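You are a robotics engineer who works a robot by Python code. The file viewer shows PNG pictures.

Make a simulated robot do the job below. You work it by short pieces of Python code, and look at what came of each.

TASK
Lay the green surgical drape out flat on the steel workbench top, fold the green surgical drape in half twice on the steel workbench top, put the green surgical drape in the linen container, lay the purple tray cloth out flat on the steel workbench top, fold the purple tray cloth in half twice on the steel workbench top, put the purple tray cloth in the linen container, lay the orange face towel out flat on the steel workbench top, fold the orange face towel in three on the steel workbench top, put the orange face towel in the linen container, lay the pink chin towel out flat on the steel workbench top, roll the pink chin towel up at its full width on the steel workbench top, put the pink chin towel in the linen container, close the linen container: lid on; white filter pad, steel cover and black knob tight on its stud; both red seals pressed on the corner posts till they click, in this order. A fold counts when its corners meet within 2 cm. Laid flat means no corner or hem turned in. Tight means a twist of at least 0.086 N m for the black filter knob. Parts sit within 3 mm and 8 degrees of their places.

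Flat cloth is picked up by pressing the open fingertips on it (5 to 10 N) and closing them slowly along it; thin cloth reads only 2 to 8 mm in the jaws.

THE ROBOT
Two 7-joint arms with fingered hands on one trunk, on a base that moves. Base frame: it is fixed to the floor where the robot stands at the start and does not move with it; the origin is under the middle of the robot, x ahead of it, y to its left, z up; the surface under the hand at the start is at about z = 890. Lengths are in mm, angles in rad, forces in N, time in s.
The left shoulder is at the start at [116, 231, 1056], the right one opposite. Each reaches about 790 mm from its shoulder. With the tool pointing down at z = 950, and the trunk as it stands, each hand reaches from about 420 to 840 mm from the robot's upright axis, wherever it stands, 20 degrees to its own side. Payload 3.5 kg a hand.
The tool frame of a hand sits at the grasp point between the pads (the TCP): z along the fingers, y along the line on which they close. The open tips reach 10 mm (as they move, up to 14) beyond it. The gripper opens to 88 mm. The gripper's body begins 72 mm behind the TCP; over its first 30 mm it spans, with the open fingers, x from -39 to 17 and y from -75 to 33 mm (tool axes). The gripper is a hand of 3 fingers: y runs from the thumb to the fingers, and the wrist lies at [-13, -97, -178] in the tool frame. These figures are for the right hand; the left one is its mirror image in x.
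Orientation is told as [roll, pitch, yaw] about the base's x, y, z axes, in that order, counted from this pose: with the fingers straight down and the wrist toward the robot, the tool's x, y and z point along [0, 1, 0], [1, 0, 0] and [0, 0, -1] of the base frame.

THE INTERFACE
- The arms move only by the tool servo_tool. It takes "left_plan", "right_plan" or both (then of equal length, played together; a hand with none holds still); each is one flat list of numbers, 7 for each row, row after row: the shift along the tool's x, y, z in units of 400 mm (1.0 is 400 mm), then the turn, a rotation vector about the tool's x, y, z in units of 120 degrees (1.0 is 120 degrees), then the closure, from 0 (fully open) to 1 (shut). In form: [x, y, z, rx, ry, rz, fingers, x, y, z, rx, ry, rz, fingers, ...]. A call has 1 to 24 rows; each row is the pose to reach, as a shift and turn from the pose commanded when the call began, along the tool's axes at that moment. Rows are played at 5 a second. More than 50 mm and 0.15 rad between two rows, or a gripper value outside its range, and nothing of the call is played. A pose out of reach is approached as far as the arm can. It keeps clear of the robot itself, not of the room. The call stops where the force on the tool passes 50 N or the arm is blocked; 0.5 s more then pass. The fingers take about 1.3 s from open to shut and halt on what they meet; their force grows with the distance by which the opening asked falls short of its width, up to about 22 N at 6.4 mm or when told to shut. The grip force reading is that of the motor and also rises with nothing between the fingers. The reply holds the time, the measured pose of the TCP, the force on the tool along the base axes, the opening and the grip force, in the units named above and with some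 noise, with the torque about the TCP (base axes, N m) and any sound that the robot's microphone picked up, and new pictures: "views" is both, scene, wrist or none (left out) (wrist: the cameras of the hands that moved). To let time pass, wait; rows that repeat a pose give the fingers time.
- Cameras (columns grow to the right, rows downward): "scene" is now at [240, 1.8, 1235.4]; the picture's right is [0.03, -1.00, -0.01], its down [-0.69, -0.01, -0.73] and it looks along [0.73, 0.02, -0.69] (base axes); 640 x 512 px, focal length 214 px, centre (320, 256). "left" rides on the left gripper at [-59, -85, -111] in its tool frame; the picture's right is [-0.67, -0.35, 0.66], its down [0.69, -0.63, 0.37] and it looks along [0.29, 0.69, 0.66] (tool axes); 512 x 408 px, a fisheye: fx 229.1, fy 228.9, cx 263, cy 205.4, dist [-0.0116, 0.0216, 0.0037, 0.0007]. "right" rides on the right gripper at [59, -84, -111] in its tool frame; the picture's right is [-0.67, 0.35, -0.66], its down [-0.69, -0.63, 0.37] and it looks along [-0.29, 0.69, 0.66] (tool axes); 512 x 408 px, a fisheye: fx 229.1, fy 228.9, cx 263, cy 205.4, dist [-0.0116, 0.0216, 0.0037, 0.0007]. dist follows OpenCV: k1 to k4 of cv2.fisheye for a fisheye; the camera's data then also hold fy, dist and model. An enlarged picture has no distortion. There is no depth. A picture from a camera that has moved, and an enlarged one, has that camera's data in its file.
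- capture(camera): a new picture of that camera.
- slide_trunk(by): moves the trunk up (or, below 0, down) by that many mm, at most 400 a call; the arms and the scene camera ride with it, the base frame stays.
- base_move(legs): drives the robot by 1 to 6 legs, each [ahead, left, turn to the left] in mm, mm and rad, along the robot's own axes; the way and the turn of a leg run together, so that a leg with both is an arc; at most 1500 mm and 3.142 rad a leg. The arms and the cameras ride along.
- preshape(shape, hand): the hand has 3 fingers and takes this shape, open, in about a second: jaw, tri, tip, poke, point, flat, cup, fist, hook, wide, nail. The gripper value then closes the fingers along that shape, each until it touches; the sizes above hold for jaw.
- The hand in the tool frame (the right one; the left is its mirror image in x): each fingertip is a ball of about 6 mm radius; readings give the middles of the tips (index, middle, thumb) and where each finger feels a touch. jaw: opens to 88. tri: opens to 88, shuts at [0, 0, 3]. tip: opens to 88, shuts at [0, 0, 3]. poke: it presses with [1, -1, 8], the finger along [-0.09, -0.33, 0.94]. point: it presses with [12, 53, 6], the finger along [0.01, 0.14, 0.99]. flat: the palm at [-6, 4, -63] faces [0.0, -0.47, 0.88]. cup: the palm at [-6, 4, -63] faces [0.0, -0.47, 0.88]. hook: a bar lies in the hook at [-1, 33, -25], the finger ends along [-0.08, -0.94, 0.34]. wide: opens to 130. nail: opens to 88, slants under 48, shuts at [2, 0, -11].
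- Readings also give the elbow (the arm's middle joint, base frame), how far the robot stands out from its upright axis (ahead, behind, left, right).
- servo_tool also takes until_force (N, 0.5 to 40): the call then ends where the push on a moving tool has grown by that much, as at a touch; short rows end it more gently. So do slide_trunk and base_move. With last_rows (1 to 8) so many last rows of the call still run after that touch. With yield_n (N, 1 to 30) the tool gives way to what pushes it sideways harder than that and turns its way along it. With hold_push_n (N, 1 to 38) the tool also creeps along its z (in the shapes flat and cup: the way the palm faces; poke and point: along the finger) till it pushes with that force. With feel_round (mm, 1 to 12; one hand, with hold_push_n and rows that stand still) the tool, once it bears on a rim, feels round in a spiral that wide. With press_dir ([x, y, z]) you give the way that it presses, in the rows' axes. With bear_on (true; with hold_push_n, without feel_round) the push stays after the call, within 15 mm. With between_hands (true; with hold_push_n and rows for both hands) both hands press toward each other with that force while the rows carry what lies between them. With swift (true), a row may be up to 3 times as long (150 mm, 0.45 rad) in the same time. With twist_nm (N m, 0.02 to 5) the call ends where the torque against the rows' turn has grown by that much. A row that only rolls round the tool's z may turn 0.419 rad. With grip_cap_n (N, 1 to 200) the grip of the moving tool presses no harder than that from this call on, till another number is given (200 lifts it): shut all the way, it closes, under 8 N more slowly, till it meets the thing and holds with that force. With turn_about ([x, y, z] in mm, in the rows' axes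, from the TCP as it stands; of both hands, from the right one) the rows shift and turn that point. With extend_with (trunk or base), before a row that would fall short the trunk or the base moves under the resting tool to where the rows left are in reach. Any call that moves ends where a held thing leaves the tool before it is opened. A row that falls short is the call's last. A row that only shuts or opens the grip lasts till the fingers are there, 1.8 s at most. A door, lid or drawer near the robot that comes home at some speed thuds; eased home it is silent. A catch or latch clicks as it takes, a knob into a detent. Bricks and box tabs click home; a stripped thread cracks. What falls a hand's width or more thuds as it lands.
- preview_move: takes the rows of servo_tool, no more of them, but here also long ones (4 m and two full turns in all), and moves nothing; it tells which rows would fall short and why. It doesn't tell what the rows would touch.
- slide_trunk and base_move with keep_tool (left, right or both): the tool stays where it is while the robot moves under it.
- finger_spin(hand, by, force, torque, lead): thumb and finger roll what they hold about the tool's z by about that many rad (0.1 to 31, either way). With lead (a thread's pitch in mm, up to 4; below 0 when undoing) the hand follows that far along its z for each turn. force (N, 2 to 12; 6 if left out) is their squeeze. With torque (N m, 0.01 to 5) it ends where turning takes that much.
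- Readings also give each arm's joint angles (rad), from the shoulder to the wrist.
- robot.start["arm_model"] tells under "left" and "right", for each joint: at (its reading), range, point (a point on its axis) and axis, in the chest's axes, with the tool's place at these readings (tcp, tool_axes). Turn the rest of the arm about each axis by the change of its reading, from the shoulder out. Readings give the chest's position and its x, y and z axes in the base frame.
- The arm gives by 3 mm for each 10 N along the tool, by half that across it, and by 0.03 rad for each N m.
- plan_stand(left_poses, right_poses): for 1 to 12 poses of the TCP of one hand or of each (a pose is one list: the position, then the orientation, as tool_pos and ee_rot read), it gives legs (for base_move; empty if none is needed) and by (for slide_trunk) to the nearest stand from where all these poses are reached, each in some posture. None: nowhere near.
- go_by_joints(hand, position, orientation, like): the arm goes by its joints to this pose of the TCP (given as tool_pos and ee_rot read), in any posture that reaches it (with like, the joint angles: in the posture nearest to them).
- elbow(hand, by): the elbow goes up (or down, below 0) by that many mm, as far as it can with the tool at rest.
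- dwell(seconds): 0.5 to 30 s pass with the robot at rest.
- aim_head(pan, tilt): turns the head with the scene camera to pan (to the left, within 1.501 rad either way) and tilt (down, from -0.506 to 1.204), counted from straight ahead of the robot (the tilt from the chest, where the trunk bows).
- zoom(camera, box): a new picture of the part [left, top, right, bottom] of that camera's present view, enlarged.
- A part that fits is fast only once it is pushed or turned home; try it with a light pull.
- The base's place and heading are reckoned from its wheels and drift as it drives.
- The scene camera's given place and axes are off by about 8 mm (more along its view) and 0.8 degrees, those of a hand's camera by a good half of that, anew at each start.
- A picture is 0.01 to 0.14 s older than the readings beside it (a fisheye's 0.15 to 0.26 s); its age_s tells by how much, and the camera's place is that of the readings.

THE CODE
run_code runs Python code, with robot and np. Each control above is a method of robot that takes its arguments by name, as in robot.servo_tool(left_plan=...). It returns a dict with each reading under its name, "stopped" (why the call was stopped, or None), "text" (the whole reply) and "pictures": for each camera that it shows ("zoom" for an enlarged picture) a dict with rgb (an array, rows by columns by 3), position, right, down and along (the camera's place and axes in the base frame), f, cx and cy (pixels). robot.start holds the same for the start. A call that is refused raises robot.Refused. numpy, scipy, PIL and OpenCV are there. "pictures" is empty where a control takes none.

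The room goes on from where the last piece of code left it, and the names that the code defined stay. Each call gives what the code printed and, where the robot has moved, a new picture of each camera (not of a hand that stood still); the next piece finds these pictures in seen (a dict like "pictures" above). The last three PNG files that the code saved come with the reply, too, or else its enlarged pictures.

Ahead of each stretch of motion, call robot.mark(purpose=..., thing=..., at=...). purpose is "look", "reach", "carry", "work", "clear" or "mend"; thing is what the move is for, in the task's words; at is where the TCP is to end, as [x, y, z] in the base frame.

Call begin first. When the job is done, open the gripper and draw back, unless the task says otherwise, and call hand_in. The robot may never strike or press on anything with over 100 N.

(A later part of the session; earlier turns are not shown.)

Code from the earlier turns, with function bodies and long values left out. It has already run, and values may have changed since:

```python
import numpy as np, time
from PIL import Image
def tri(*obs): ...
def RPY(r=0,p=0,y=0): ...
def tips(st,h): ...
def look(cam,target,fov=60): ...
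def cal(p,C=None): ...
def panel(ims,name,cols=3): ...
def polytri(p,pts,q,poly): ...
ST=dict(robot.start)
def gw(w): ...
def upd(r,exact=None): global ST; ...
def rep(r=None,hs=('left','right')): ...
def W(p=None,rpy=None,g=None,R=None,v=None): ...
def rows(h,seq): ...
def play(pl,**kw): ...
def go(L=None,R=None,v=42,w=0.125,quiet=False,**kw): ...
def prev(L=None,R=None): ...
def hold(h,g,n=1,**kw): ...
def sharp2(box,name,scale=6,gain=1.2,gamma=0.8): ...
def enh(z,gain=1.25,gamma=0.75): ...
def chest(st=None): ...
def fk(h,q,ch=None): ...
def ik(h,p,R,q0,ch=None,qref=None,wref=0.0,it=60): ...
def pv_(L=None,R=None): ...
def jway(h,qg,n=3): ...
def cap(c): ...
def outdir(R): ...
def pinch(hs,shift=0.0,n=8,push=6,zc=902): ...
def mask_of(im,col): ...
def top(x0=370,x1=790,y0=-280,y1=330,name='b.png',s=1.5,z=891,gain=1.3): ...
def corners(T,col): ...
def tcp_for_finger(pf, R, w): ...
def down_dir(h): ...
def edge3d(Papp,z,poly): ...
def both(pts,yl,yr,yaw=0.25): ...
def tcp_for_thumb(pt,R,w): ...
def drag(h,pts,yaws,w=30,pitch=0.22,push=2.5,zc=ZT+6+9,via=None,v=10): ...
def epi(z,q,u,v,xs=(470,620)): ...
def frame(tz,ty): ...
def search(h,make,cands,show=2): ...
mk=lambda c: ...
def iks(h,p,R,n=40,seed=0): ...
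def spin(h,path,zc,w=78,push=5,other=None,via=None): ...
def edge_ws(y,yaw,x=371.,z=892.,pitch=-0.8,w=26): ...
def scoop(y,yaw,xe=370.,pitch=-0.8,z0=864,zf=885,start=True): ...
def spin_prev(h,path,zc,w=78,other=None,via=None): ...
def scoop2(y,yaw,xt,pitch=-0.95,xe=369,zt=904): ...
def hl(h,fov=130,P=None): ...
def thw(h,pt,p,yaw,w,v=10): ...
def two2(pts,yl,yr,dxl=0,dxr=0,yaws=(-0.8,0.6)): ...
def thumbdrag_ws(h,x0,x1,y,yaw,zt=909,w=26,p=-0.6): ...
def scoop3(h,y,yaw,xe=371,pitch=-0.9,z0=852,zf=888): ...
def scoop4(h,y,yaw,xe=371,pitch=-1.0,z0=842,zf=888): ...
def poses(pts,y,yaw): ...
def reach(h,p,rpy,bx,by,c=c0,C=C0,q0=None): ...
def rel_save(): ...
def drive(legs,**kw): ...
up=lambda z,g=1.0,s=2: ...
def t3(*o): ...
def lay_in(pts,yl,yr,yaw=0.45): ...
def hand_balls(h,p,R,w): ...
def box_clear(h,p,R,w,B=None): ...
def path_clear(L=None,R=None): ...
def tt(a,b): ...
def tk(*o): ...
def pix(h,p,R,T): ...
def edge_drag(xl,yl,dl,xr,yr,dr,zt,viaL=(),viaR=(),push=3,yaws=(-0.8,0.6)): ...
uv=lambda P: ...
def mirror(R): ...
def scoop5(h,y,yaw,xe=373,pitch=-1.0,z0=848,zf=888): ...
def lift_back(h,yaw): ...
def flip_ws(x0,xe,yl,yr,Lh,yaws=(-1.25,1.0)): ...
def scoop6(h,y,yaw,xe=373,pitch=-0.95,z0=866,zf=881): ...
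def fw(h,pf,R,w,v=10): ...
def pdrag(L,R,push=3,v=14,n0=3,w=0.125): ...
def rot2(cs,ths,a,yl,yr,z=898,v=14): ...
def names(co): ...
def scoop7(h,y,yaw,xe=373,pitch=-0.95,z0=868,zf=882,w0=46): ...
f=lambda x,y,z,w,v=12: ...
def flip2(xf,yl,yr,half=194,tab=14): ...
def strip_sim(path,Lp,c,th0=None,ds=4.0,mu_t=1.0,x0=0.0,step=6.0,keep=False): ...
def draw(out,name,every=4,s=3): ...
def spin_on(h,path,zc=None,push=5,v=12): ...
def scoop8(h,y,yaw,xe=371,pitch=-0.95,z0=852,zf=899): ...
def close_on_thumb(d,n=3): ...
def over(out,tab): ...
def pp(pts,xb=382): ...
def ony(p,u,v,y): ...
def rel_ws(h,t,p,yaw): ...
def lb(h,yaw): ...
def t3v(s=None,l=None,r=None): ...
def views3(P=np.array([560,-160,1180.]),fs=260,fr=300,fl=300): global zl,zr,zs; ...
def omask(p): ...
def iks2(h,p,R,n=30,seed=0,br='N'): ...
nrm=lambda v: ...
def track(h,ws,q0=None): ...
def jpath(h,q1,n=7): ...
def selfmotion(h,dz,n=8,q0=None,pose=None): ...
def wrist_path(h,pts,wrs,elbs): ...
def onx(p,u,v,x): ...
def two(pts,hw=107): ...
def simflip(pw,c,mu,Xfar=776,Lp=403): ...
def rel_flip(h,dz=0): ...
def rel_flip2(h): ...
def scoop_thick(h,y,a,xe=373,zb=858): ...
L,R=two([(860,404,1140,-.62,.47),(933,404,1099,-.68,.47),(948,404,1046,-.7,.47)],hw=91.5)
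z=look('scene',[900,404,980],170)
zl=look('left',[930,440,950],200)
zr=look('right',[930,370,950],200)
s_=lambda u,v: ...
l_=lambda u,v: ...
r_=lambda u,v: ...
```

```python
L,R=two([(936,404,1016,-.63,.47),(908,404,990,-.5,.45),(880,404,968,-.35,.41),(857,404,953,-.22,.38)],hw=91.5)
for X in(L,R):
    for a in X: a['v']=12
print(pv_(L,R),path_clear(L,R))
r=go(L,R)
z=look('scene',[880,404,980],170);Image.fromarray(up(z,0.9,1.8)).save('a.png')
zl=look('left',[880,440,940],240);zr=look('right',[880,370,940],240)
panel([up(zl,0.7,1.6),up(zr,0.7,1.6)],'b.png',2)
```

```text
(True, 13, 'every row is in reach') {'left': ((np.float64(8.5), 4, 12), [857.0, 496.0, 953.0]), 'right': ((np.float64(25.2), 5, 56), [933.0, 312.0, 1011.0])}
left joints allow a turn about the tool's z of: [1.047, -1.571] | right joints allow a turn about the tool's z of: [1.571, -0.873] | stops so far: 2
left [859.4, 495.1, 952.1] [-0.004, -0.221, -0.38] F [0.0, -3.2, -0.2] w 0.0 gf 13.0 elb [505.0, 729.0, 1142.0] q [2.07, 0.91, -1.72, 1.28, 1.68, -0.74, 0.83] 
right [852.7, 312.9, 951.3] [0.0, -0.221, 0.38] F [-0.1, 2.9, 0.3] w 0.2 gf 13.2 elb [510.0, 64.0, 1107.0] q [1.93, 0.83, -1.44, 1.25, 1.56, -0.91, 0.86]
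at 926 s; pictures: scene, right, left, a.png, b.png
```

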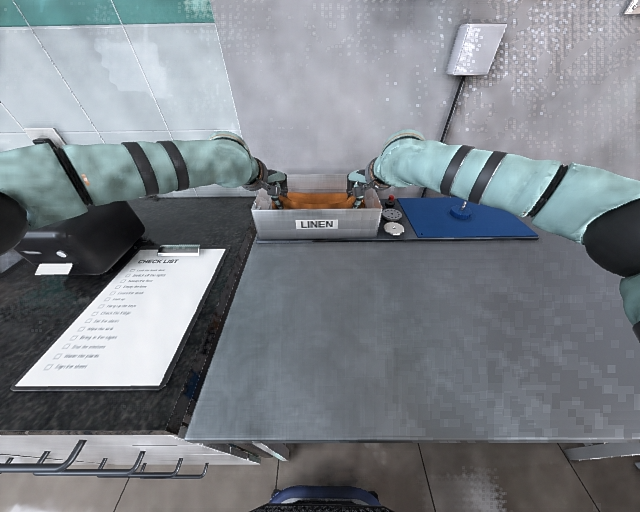

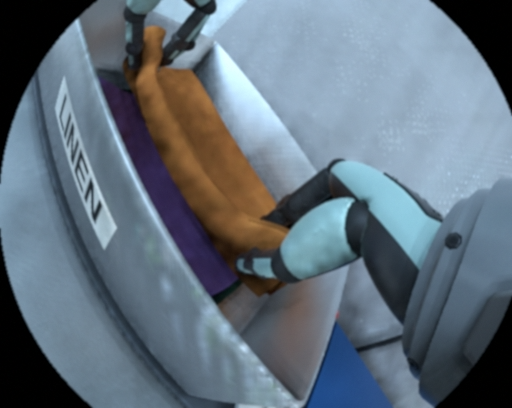

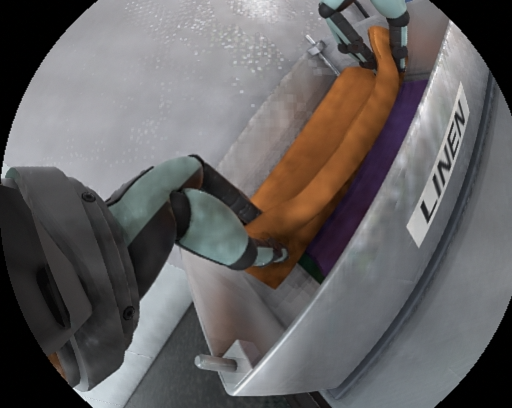

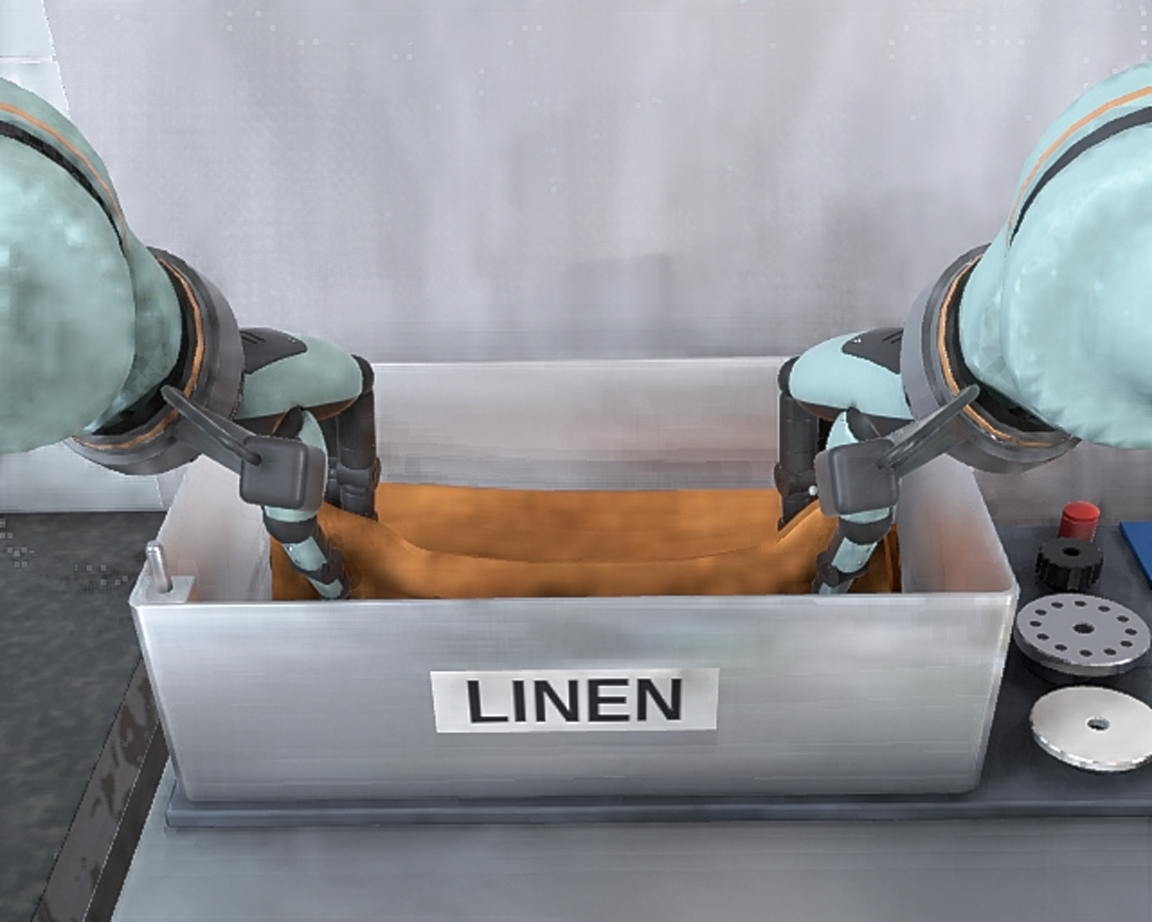

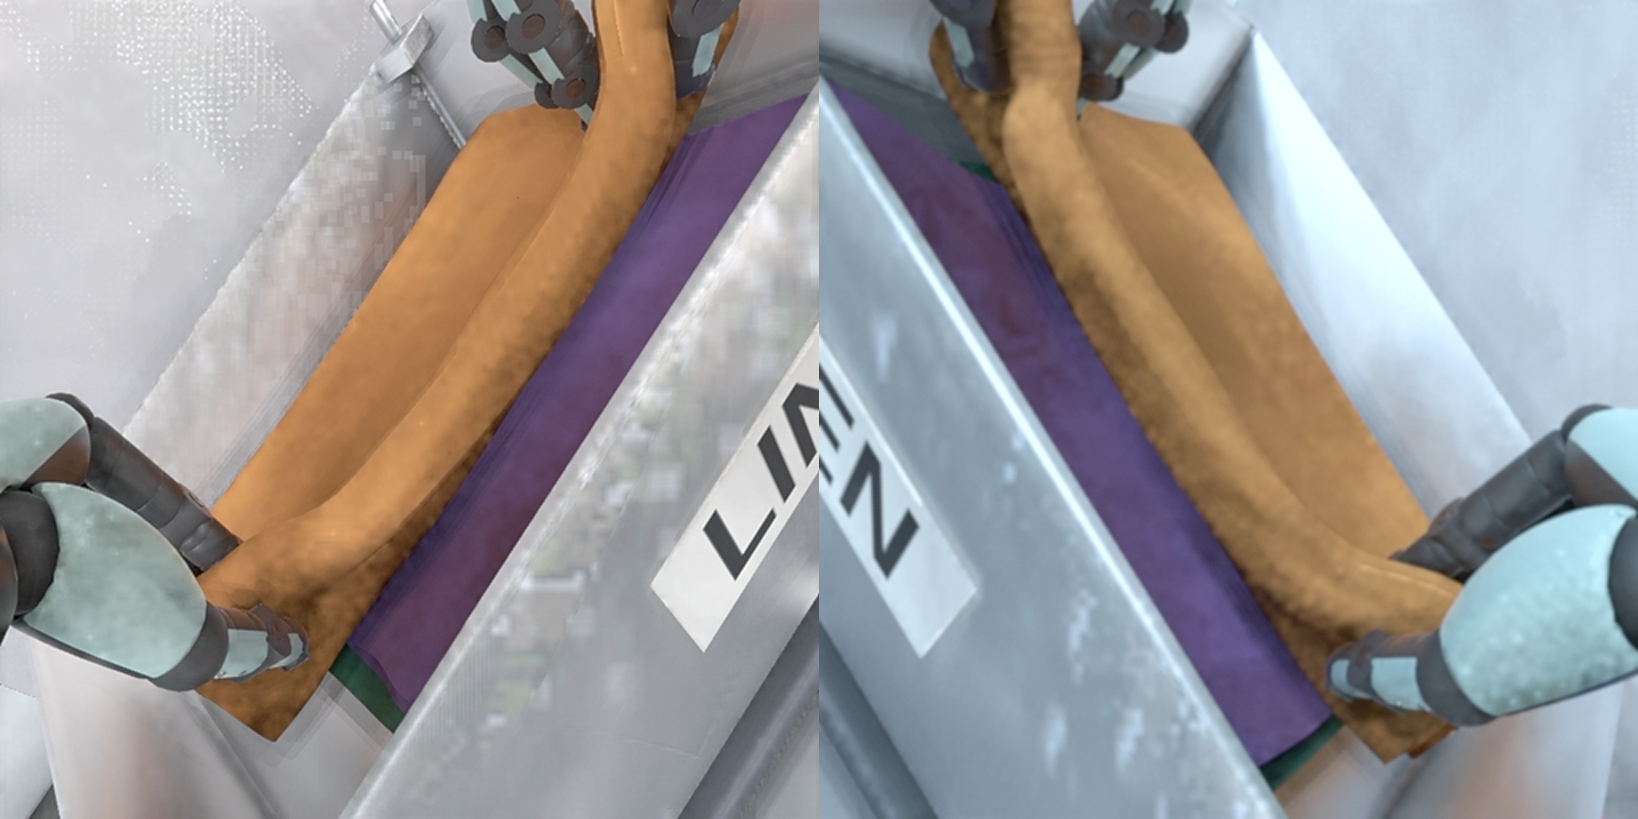

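```python
Q=[(848,950,-.2,.36,4,7),(843,950,-.14,.33,34,8),(836,955,-.07,.3,60,8),(834,976,-.06,.3,62,12),(831,1012,-.1,.3,58,20),(805,1075,-.2,.35,44,30)]
L=[W([x,495,z_],[0,p,-a],g=gw(w),v=v) for x,z_,p,a,w,v in Q];R=[W([x,313,z_],[0,p,a],g=gw(w),v=v) for x,z_,p,a,w,v in Q]
print(pv_(L,R),path_clear(L,R))
robot.mark(purpose='clear',thing='orange face towel',at=[805,313,1075])
r=go(L,R)
z=look('scene',[880,404,980],170);Image.fromarray(up(z,0.9,1.8)).save('a.png')
zl=look('left',[870,440,940],200);zr=look('right',[870,370,940],200)
panel([up(zl,0.7,1.8),up(zr,0.7,1.8)],'b.png',2)
```

```text
(True, 13, 'every row is in reach') {'left': ((np.float64(6.1), 4, 12), [848.0, 495.0, 950.0]), 'right': ((np.float64(11.3), 0, 4), [835.0, 313.0, 961.0])}
left joints allow a turn about the tool's z of: [1.222, -1.745] | right joints allow a turn about the tool's z of: [1.571, -1.222] | stops so far: 2
left [805.1, 494.8, 1073.3] [-0.001, -0.204, -0.351] F [1.1, -0.1, -0.8] w 44.1 gf 0.1 elb [471.0, 746.0, 1204.0] q [2.31, 1.02, -1.69, 1.41, 1.9, -1.02, 0.92] 
right [803.9, 312.7, 1074.3] [0.004, -0.199, 0.348] F [-0.2, 0.8, 0.2] w 44.2 gf 0.1 elb [483.0, 56.0, 1174.0] q [2.15, 0.94, -1.4, 1.35, 1.8, -1.2, 0.97]
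at 930 s; pictures: scene, right, left, a.png, b.png
```

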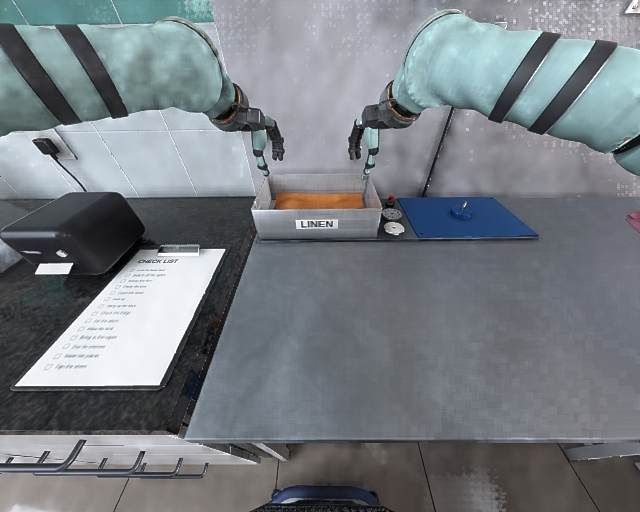

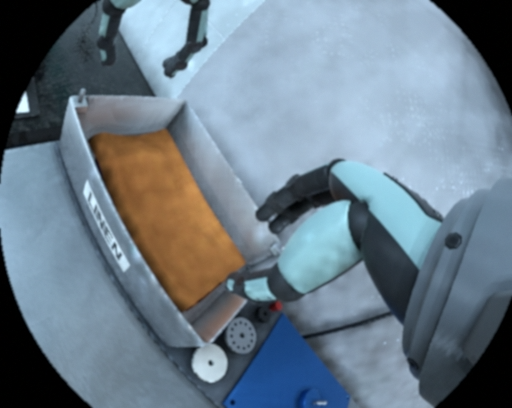

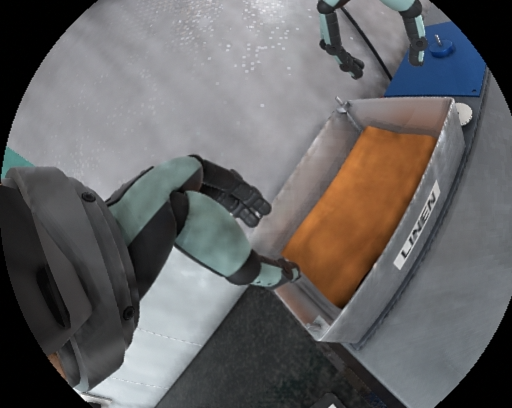

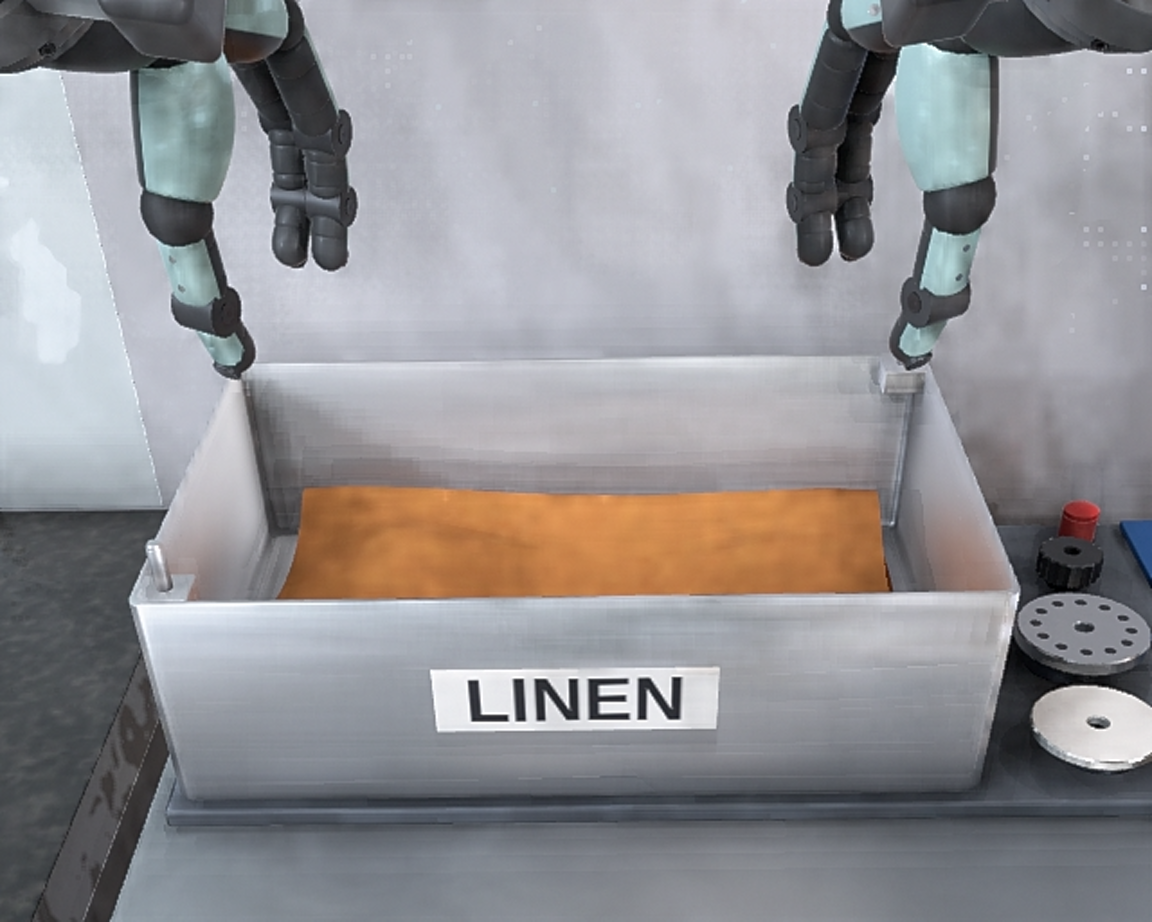

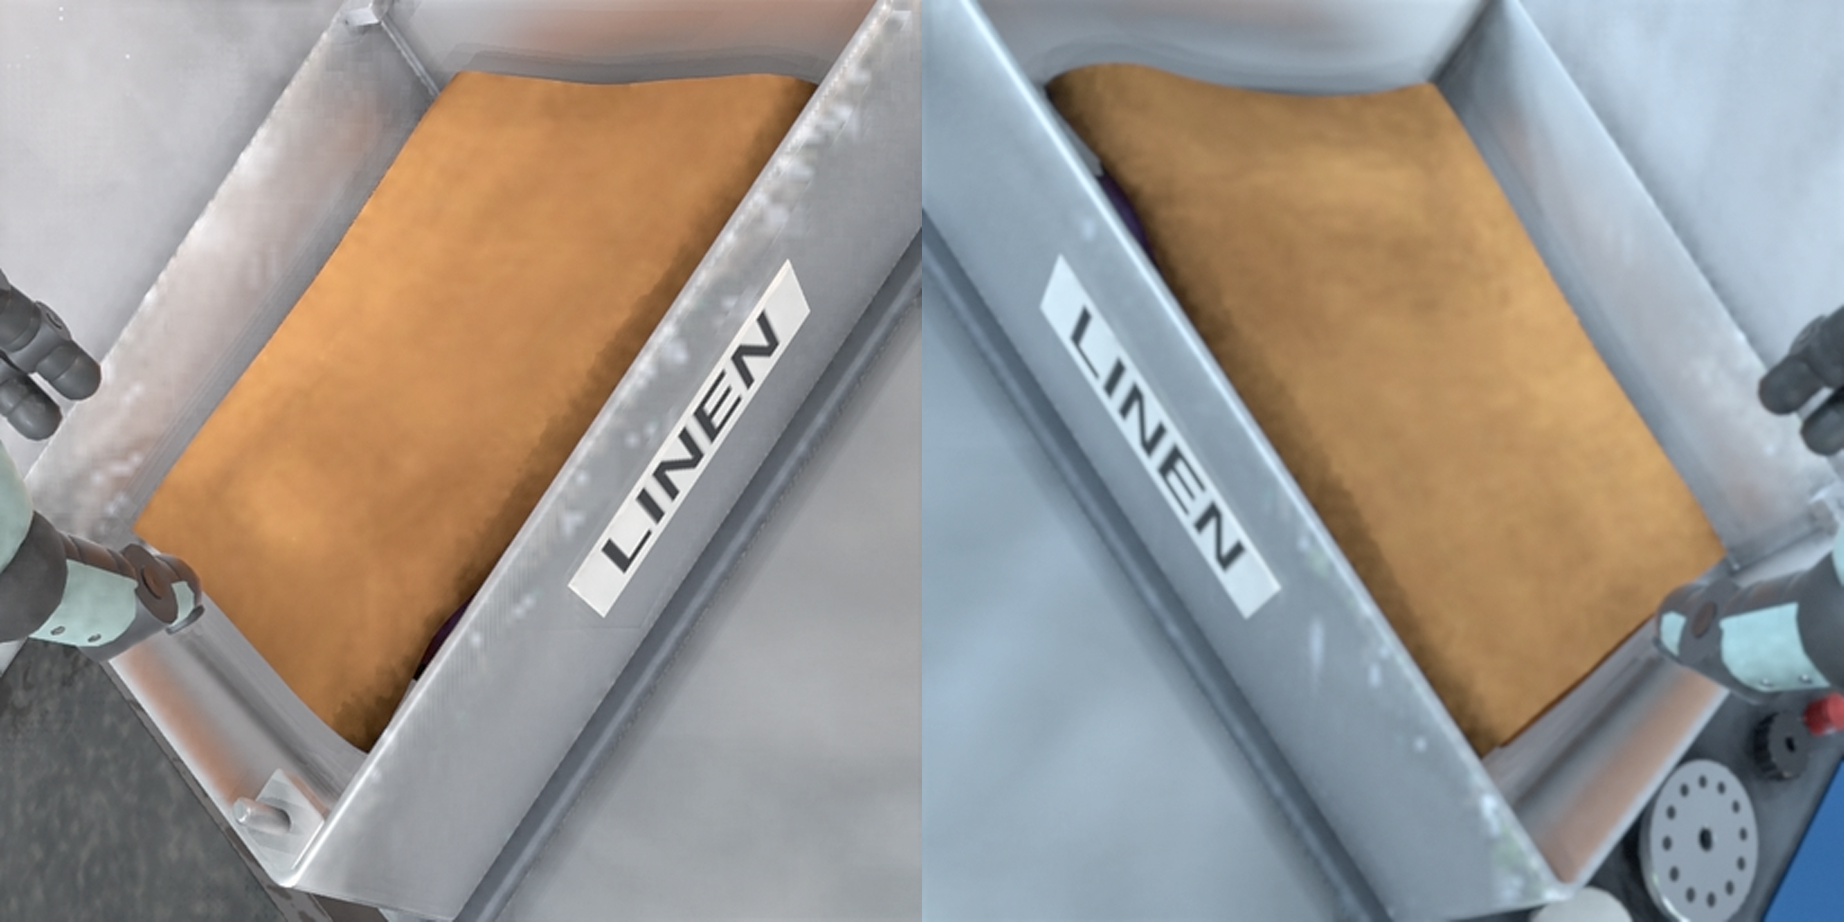

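```python
s_=lambda u,v:(cal(z),u/1.8,v/1.8);l_=lambda u,v:(cal(zl),u/1.8,v/1.8);r_=lambda u,v:(cal(zr),(u-922)/1.8,v/1.8)
print('FL',tri(s_(303,490),l_(133,527),r_(1431,84)));print('FR',tri(s_(877,490),l_(459,71),r_(1726,550)))
print('NL',tri(l_(369,751),r_(1046,90)))
r=upd(robot.slide_trunk(by=200,keep_tool='both'));rep(r)
z=look('scene',[870,404,960],140);Image.fromarray(up(z,0.9,2)).save('a.png')
z2=look('scene',[800,-500,900],80);Image.fromarray(up(z2,0.9,1.5)).save('b.png')
```

```text
FL (array([939.8, 524.1, 941. ]), [1.1, 1.2, 1.4])
FR (array([926. , 277.4, 943.9]), [1.1, 1.2, 2.2])
NL (array([806.2, 525.9, 929.8]), [1.2, 1.2])
stops so far: 2
left [805.5, 496.4, 1073.7] [-0.003, -0.199, -0.351] F [-0.2, 0.6, 0.2] w 44.1 gf 0.1 elb [455.0, 702.0, 1321.0] q [1.72, 0.7, -1.83, 1.13, 1.57, -0.54, 0.87] 
right [805.3, 312.0, 1072.0] [0.002, -0.197, 0.348] F [0.6, 0.6, -0.6] w 44.2 gf 0.0 elb [452.0, 91.0, 1282.0] q [1.59, 0.62, -1.55, 1.06, 1.48, -0.71, 0.83]
at 934 s; pictures: scene, a.png, b.png
```

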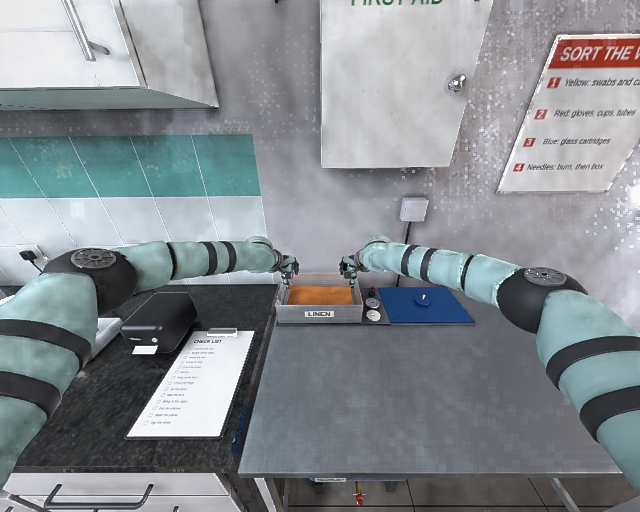

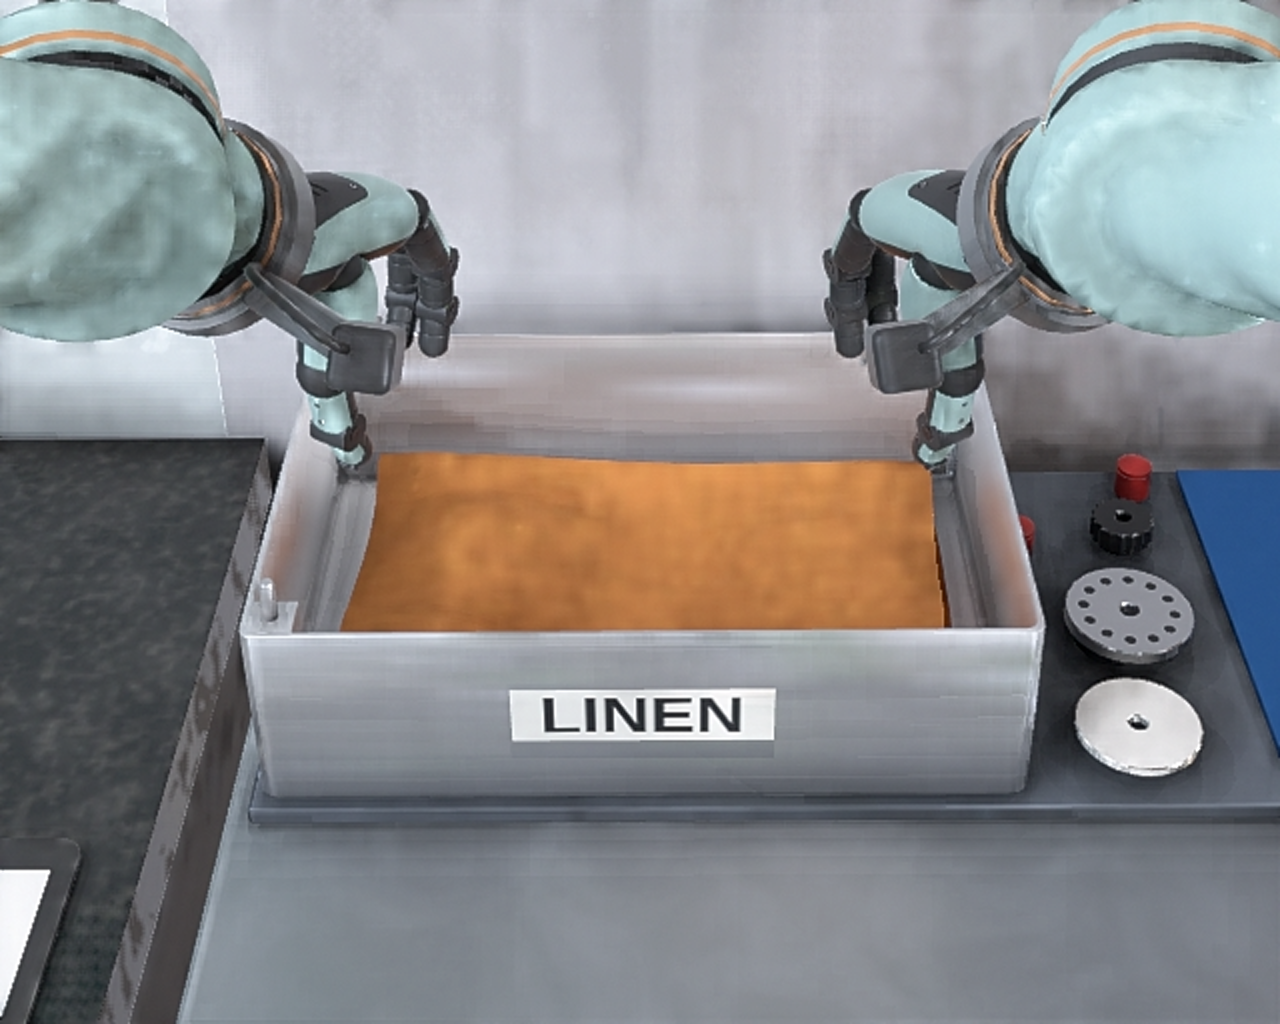

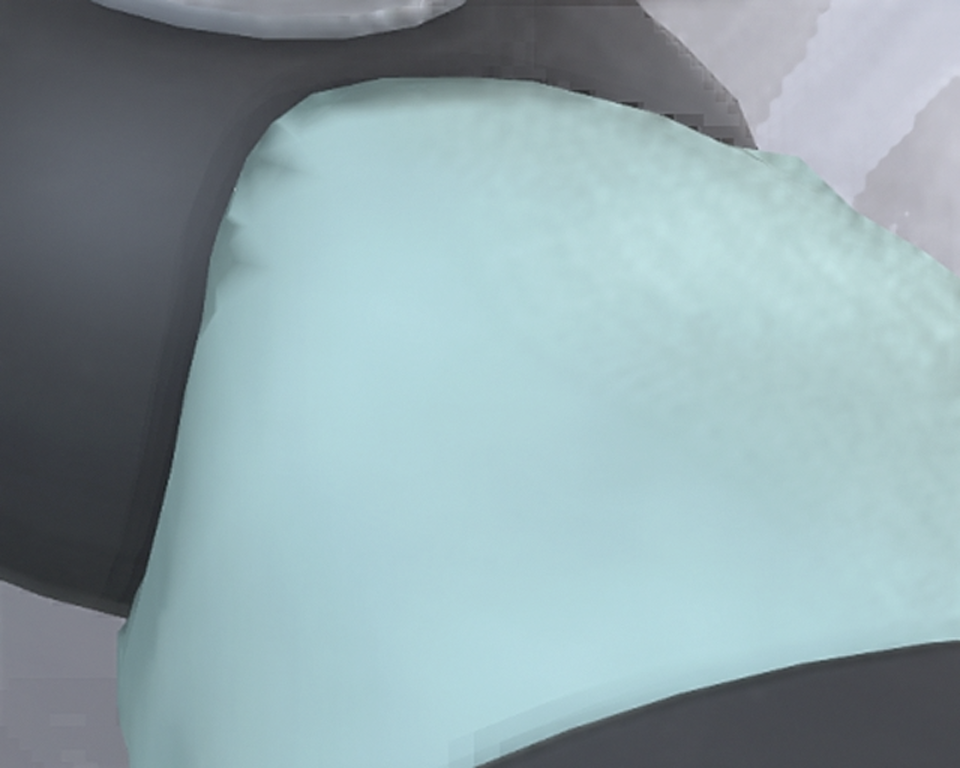

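```python
def drive_to(x,y,h=0.0,**kw):
    bx,by,bh=ST['robot x, y, heading'];d=np.array([x-bx,y-by]);c,s=np.cos(bh),np.sin(bh)
    return drive([[float(c*d[0]+s*d[1]),float(-s*d[0]+c*d[1]),float(h-bh)]],**kw)
robot.mark(purpose='reach',thing='pink chin towel',at=[690,-450,910])
r=drive_to(0,-320)
zs=look('scene',[780,-500,900],80);zl=look('left',[780,-500,900],130);zr=look('right',[780,-500,900],170)
panel([up(zs,0.9,1.5),up(zl,0.8,1.5),up(zr,0.8,1.5)],'a.png',2)
```

```text
stops so far: 2
left [689.7, -218.5, 1074.3] [-0.005, -0.202, -0.333] F [0.0, 0.3, 0.3] w 44.1 gf 0.1 elb [333.0, -18.0, 1318.0] q [1.72, 0.7, -1.83, 1.13, 1.57, -0.54, 0.87] 
right [691.3, -401.2, 1073.3] [0.0, -0.198, 0.363] F [0.2, 0.5, 0.3] w 44.2 gf 0.1 elb [340.0, -625.0, 1284.0] q [1.59, 0.62, -1.55, 1.06, 1.48, -0.71, 0.83] 
base [-0.5, -331.3, -0.004]
at 938 s; pictures: scene, right, left, a.png
```

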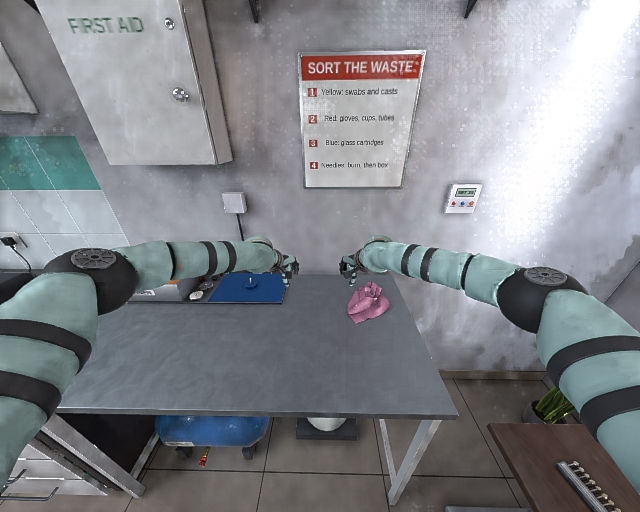

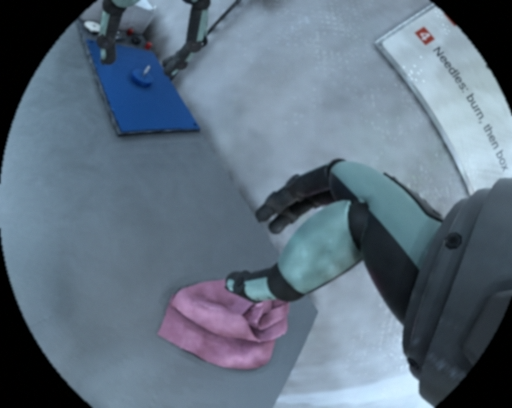

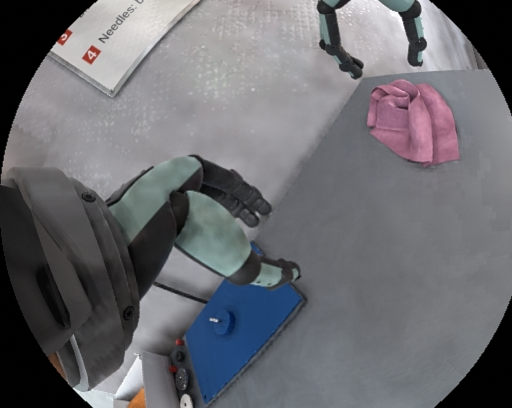

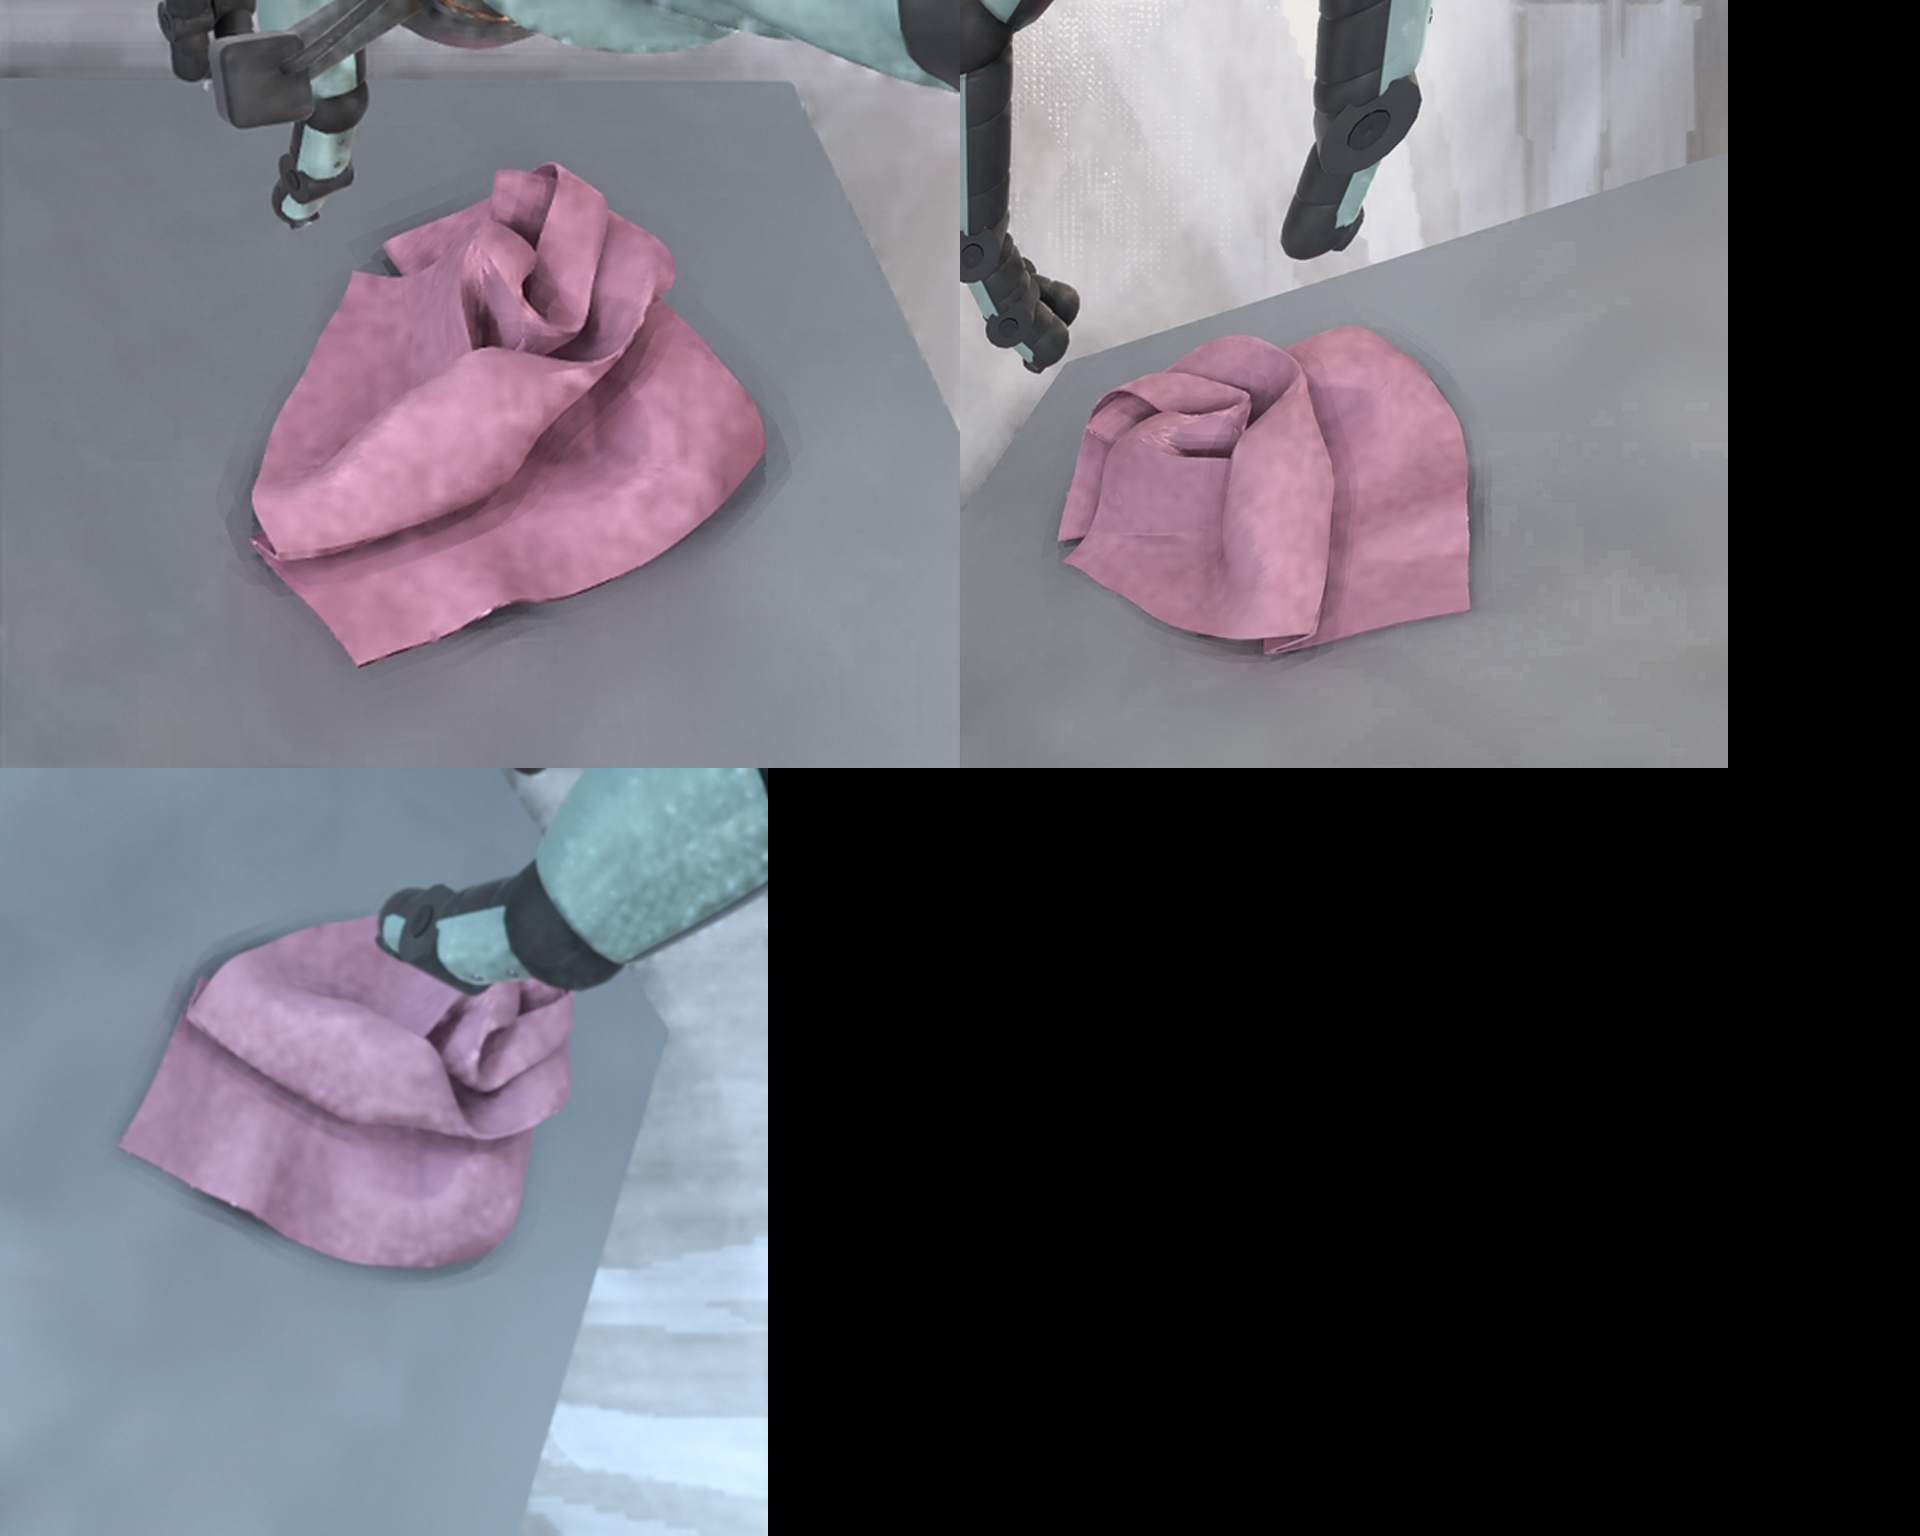

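```python
s_=lambda u,v:(cal(zs),u/1.5,v/1.5);l_=lambda u,v:(cal(zl),(u-960)/1.5,v/1.5);r_=lambda u,v:(cal(zr),u/1.5,(v-768)/1.5)
print('A',tri(s_(359,665),l_(1470,608),r_(118,1147)))
print('B',tri(s_(353,271),l_(1061,562)))
print('C',tri(s_(383,243),l_(1058,541)))
print('pleat1',tri(s_(250,540),l_(1264,654),r_(200,978)))
print('pleat2',tri(s_(275,556),l_(1314,634),r_(188,1018)))
T=top(370,990,-660,-150,name='b.png',s=2)
```

```text
A (array([ 664.8, -439.9,  892. ]), [1.6, 0.2, 1.6])
B (array([ 856.7, -464.6,  888. ]), [0.0, 0.0])
C (array([ 863.4, -475.8,  894.9]), [0.6, 0.6])
pleat1 (array([ 717. , -412.4,  891.3]), [1.4, 0.6, 1.3])
pleat2 (array([ 700.8, -419.2,  899.9]), [0.9, 0.6, 0.6])
at 938 s; pictures: b.png
```

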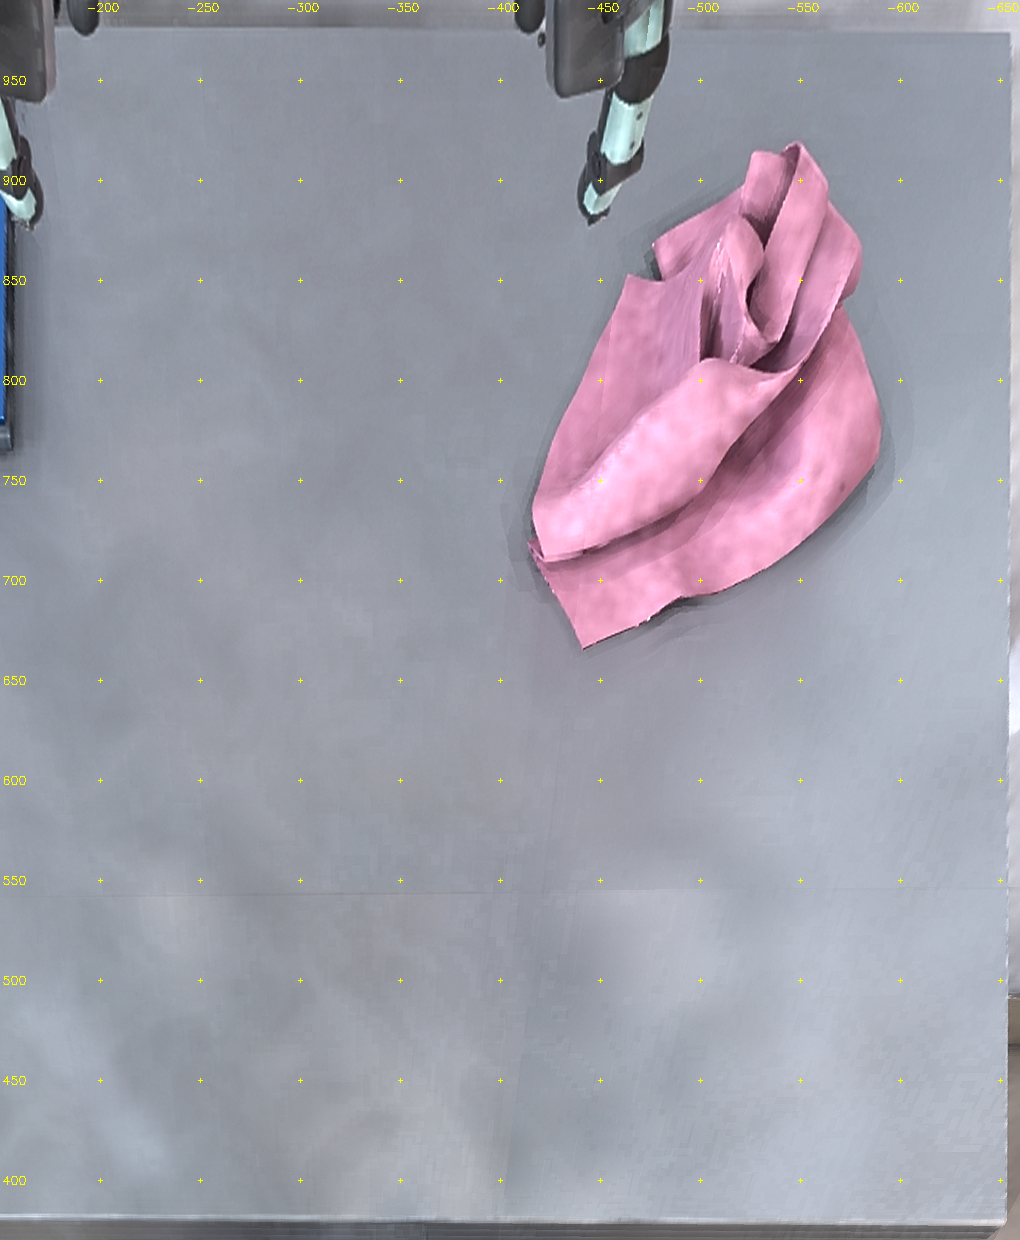

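```python
R=[thw('right',[690,-455,960],-0.6,0.45,40,30),thw('right',[698,-464,915],-0.7,0.45,40,20),thw('right',[698,-464,897],-0.7,0.45,40,10)]
D=[thw('right',[600,-440,897],-0.7,0.5,40,16),thw('right',[500,-432,897],-0.68,0.55,36,16),thw('right',[440,-440,897],-0.65,0.6,32,16)]
L=[W([640,-215,1040],[0,-0.35,-0.4],g=gw(34)),W([600,-225,1010],[0,-0.5,-0.5],g=gw(30))]
print(pv_(L,R+D))
t=track('right',R+D)
for a in t[::3]+[t[-1]]: print(a)
```

```text
(True, 26, 'every row is in reach')
([1.48, 0.62, -1.4, 1.05, 1.33, -0.71, 0.8], np.float64(0.0), [339.0, -634.0, 1253.0])
([1.06, 0.59, -1.04, 1.01, 0.66, -0.25, 0.7], np.float64(0.0), [303.0, -661.0, 1142.0])
([0.97, 0.44, -0.96, 0.71, 0.48, 0.12, 0.53], np.float64(0.0), [294.0, -628.0, 1104.0])
([0.93, 0.43, -0.93, 0.74, 0.46, 0.13, 0.5], np.float64(0.0), [286.0, -630.0, 1094.0])
([0.7, 0.47, -0.7, 1.14, 0.39, -0.11, 0.45], np.float64(0.0), [238.0, -660.0, 1049.0])
([0.53, 0.48, -0.62, 1.41, 0.33, -0.25, 0.48], np.float64(0.0), [195.0, -677.0, 1022.0])
([0.4, 0.51, -0.6, 1.6, 0.29, -0.33, 0.51], np.float64(0.0), [159.0, -690.0, 1007.0])
([0.28, 0.55, -0.6, 1.77, 0.25, -0.39, 0.54], np.float64(0.0), [125.0, -705.0, 1000.0])
([0.18, 0.63, -0.62, 1.92, 0.25, -0.42, 0.56], np.float64(0.0), [93.0, -728.0, 1004.0])
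([0.17, 0.64, -0.62, 1.94, 0.25, -0.42, 0.56], np.float64(0.0), [89.0, -731.0, 1005.0])
at 938 s; pictures: scene
```

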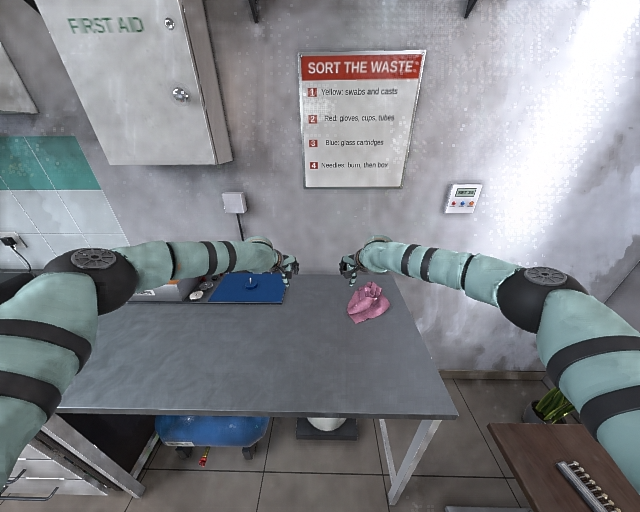

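```python
R=[thw('right',[690,-455,960],-0.58,0.36,40,30),thw('right',[698,-464,915],-0.68,0.36,40,20),thw('right',[698,-464,897],-0.68,0.36,40,10)]
robot.mark(purpose='reach',thing='pink chin towel',at=[float(v) for v in R[-1]['p']])
r=go(L,R,quiet=True)
D=[thw('right',[600,-438,897],-0.68,0.45,40,16),thw('right',[505,-428,897],-0.68,0.58,38,16),thw('right',[445,-440,897],-0.66,0.66,36,16)]
robot.mark(purpose='work',thing='pink chin towel',at=[float(v) for v in D[-1]['p']])
r=pdrag(None,D,push=3,v=16,n0=4)
print(tips(ST,'right'))
T=top(370,800,-660,-200,name='b.png',s=2.2)
zl=look('left',[570,-430,900],200);Image.fromarray(up(zl,0.8,1.8)).save('a.png')
```

```text
right joints allow a turn about the tool's z of: [1.396, -4.538] | stops so far: 2
right [458.2, -430.8, 915.6] [0.002, -0.664, 0.654] F [0.4, -0.5, 4.1] w 36.1 gf 0.1 elb [123.0, -762.0, 1042.0] q [0.32, 0.8, -0.81, 1.92, -0.1, -0.35, 1.05] 
[[ 471.7 -413.9  927.1]
 [ 480.9 -425.8  928. ]
 [ 444.5 -440.8  898.3]]
at 946 s; pictures: scene, right, left, b.png, a.png
```

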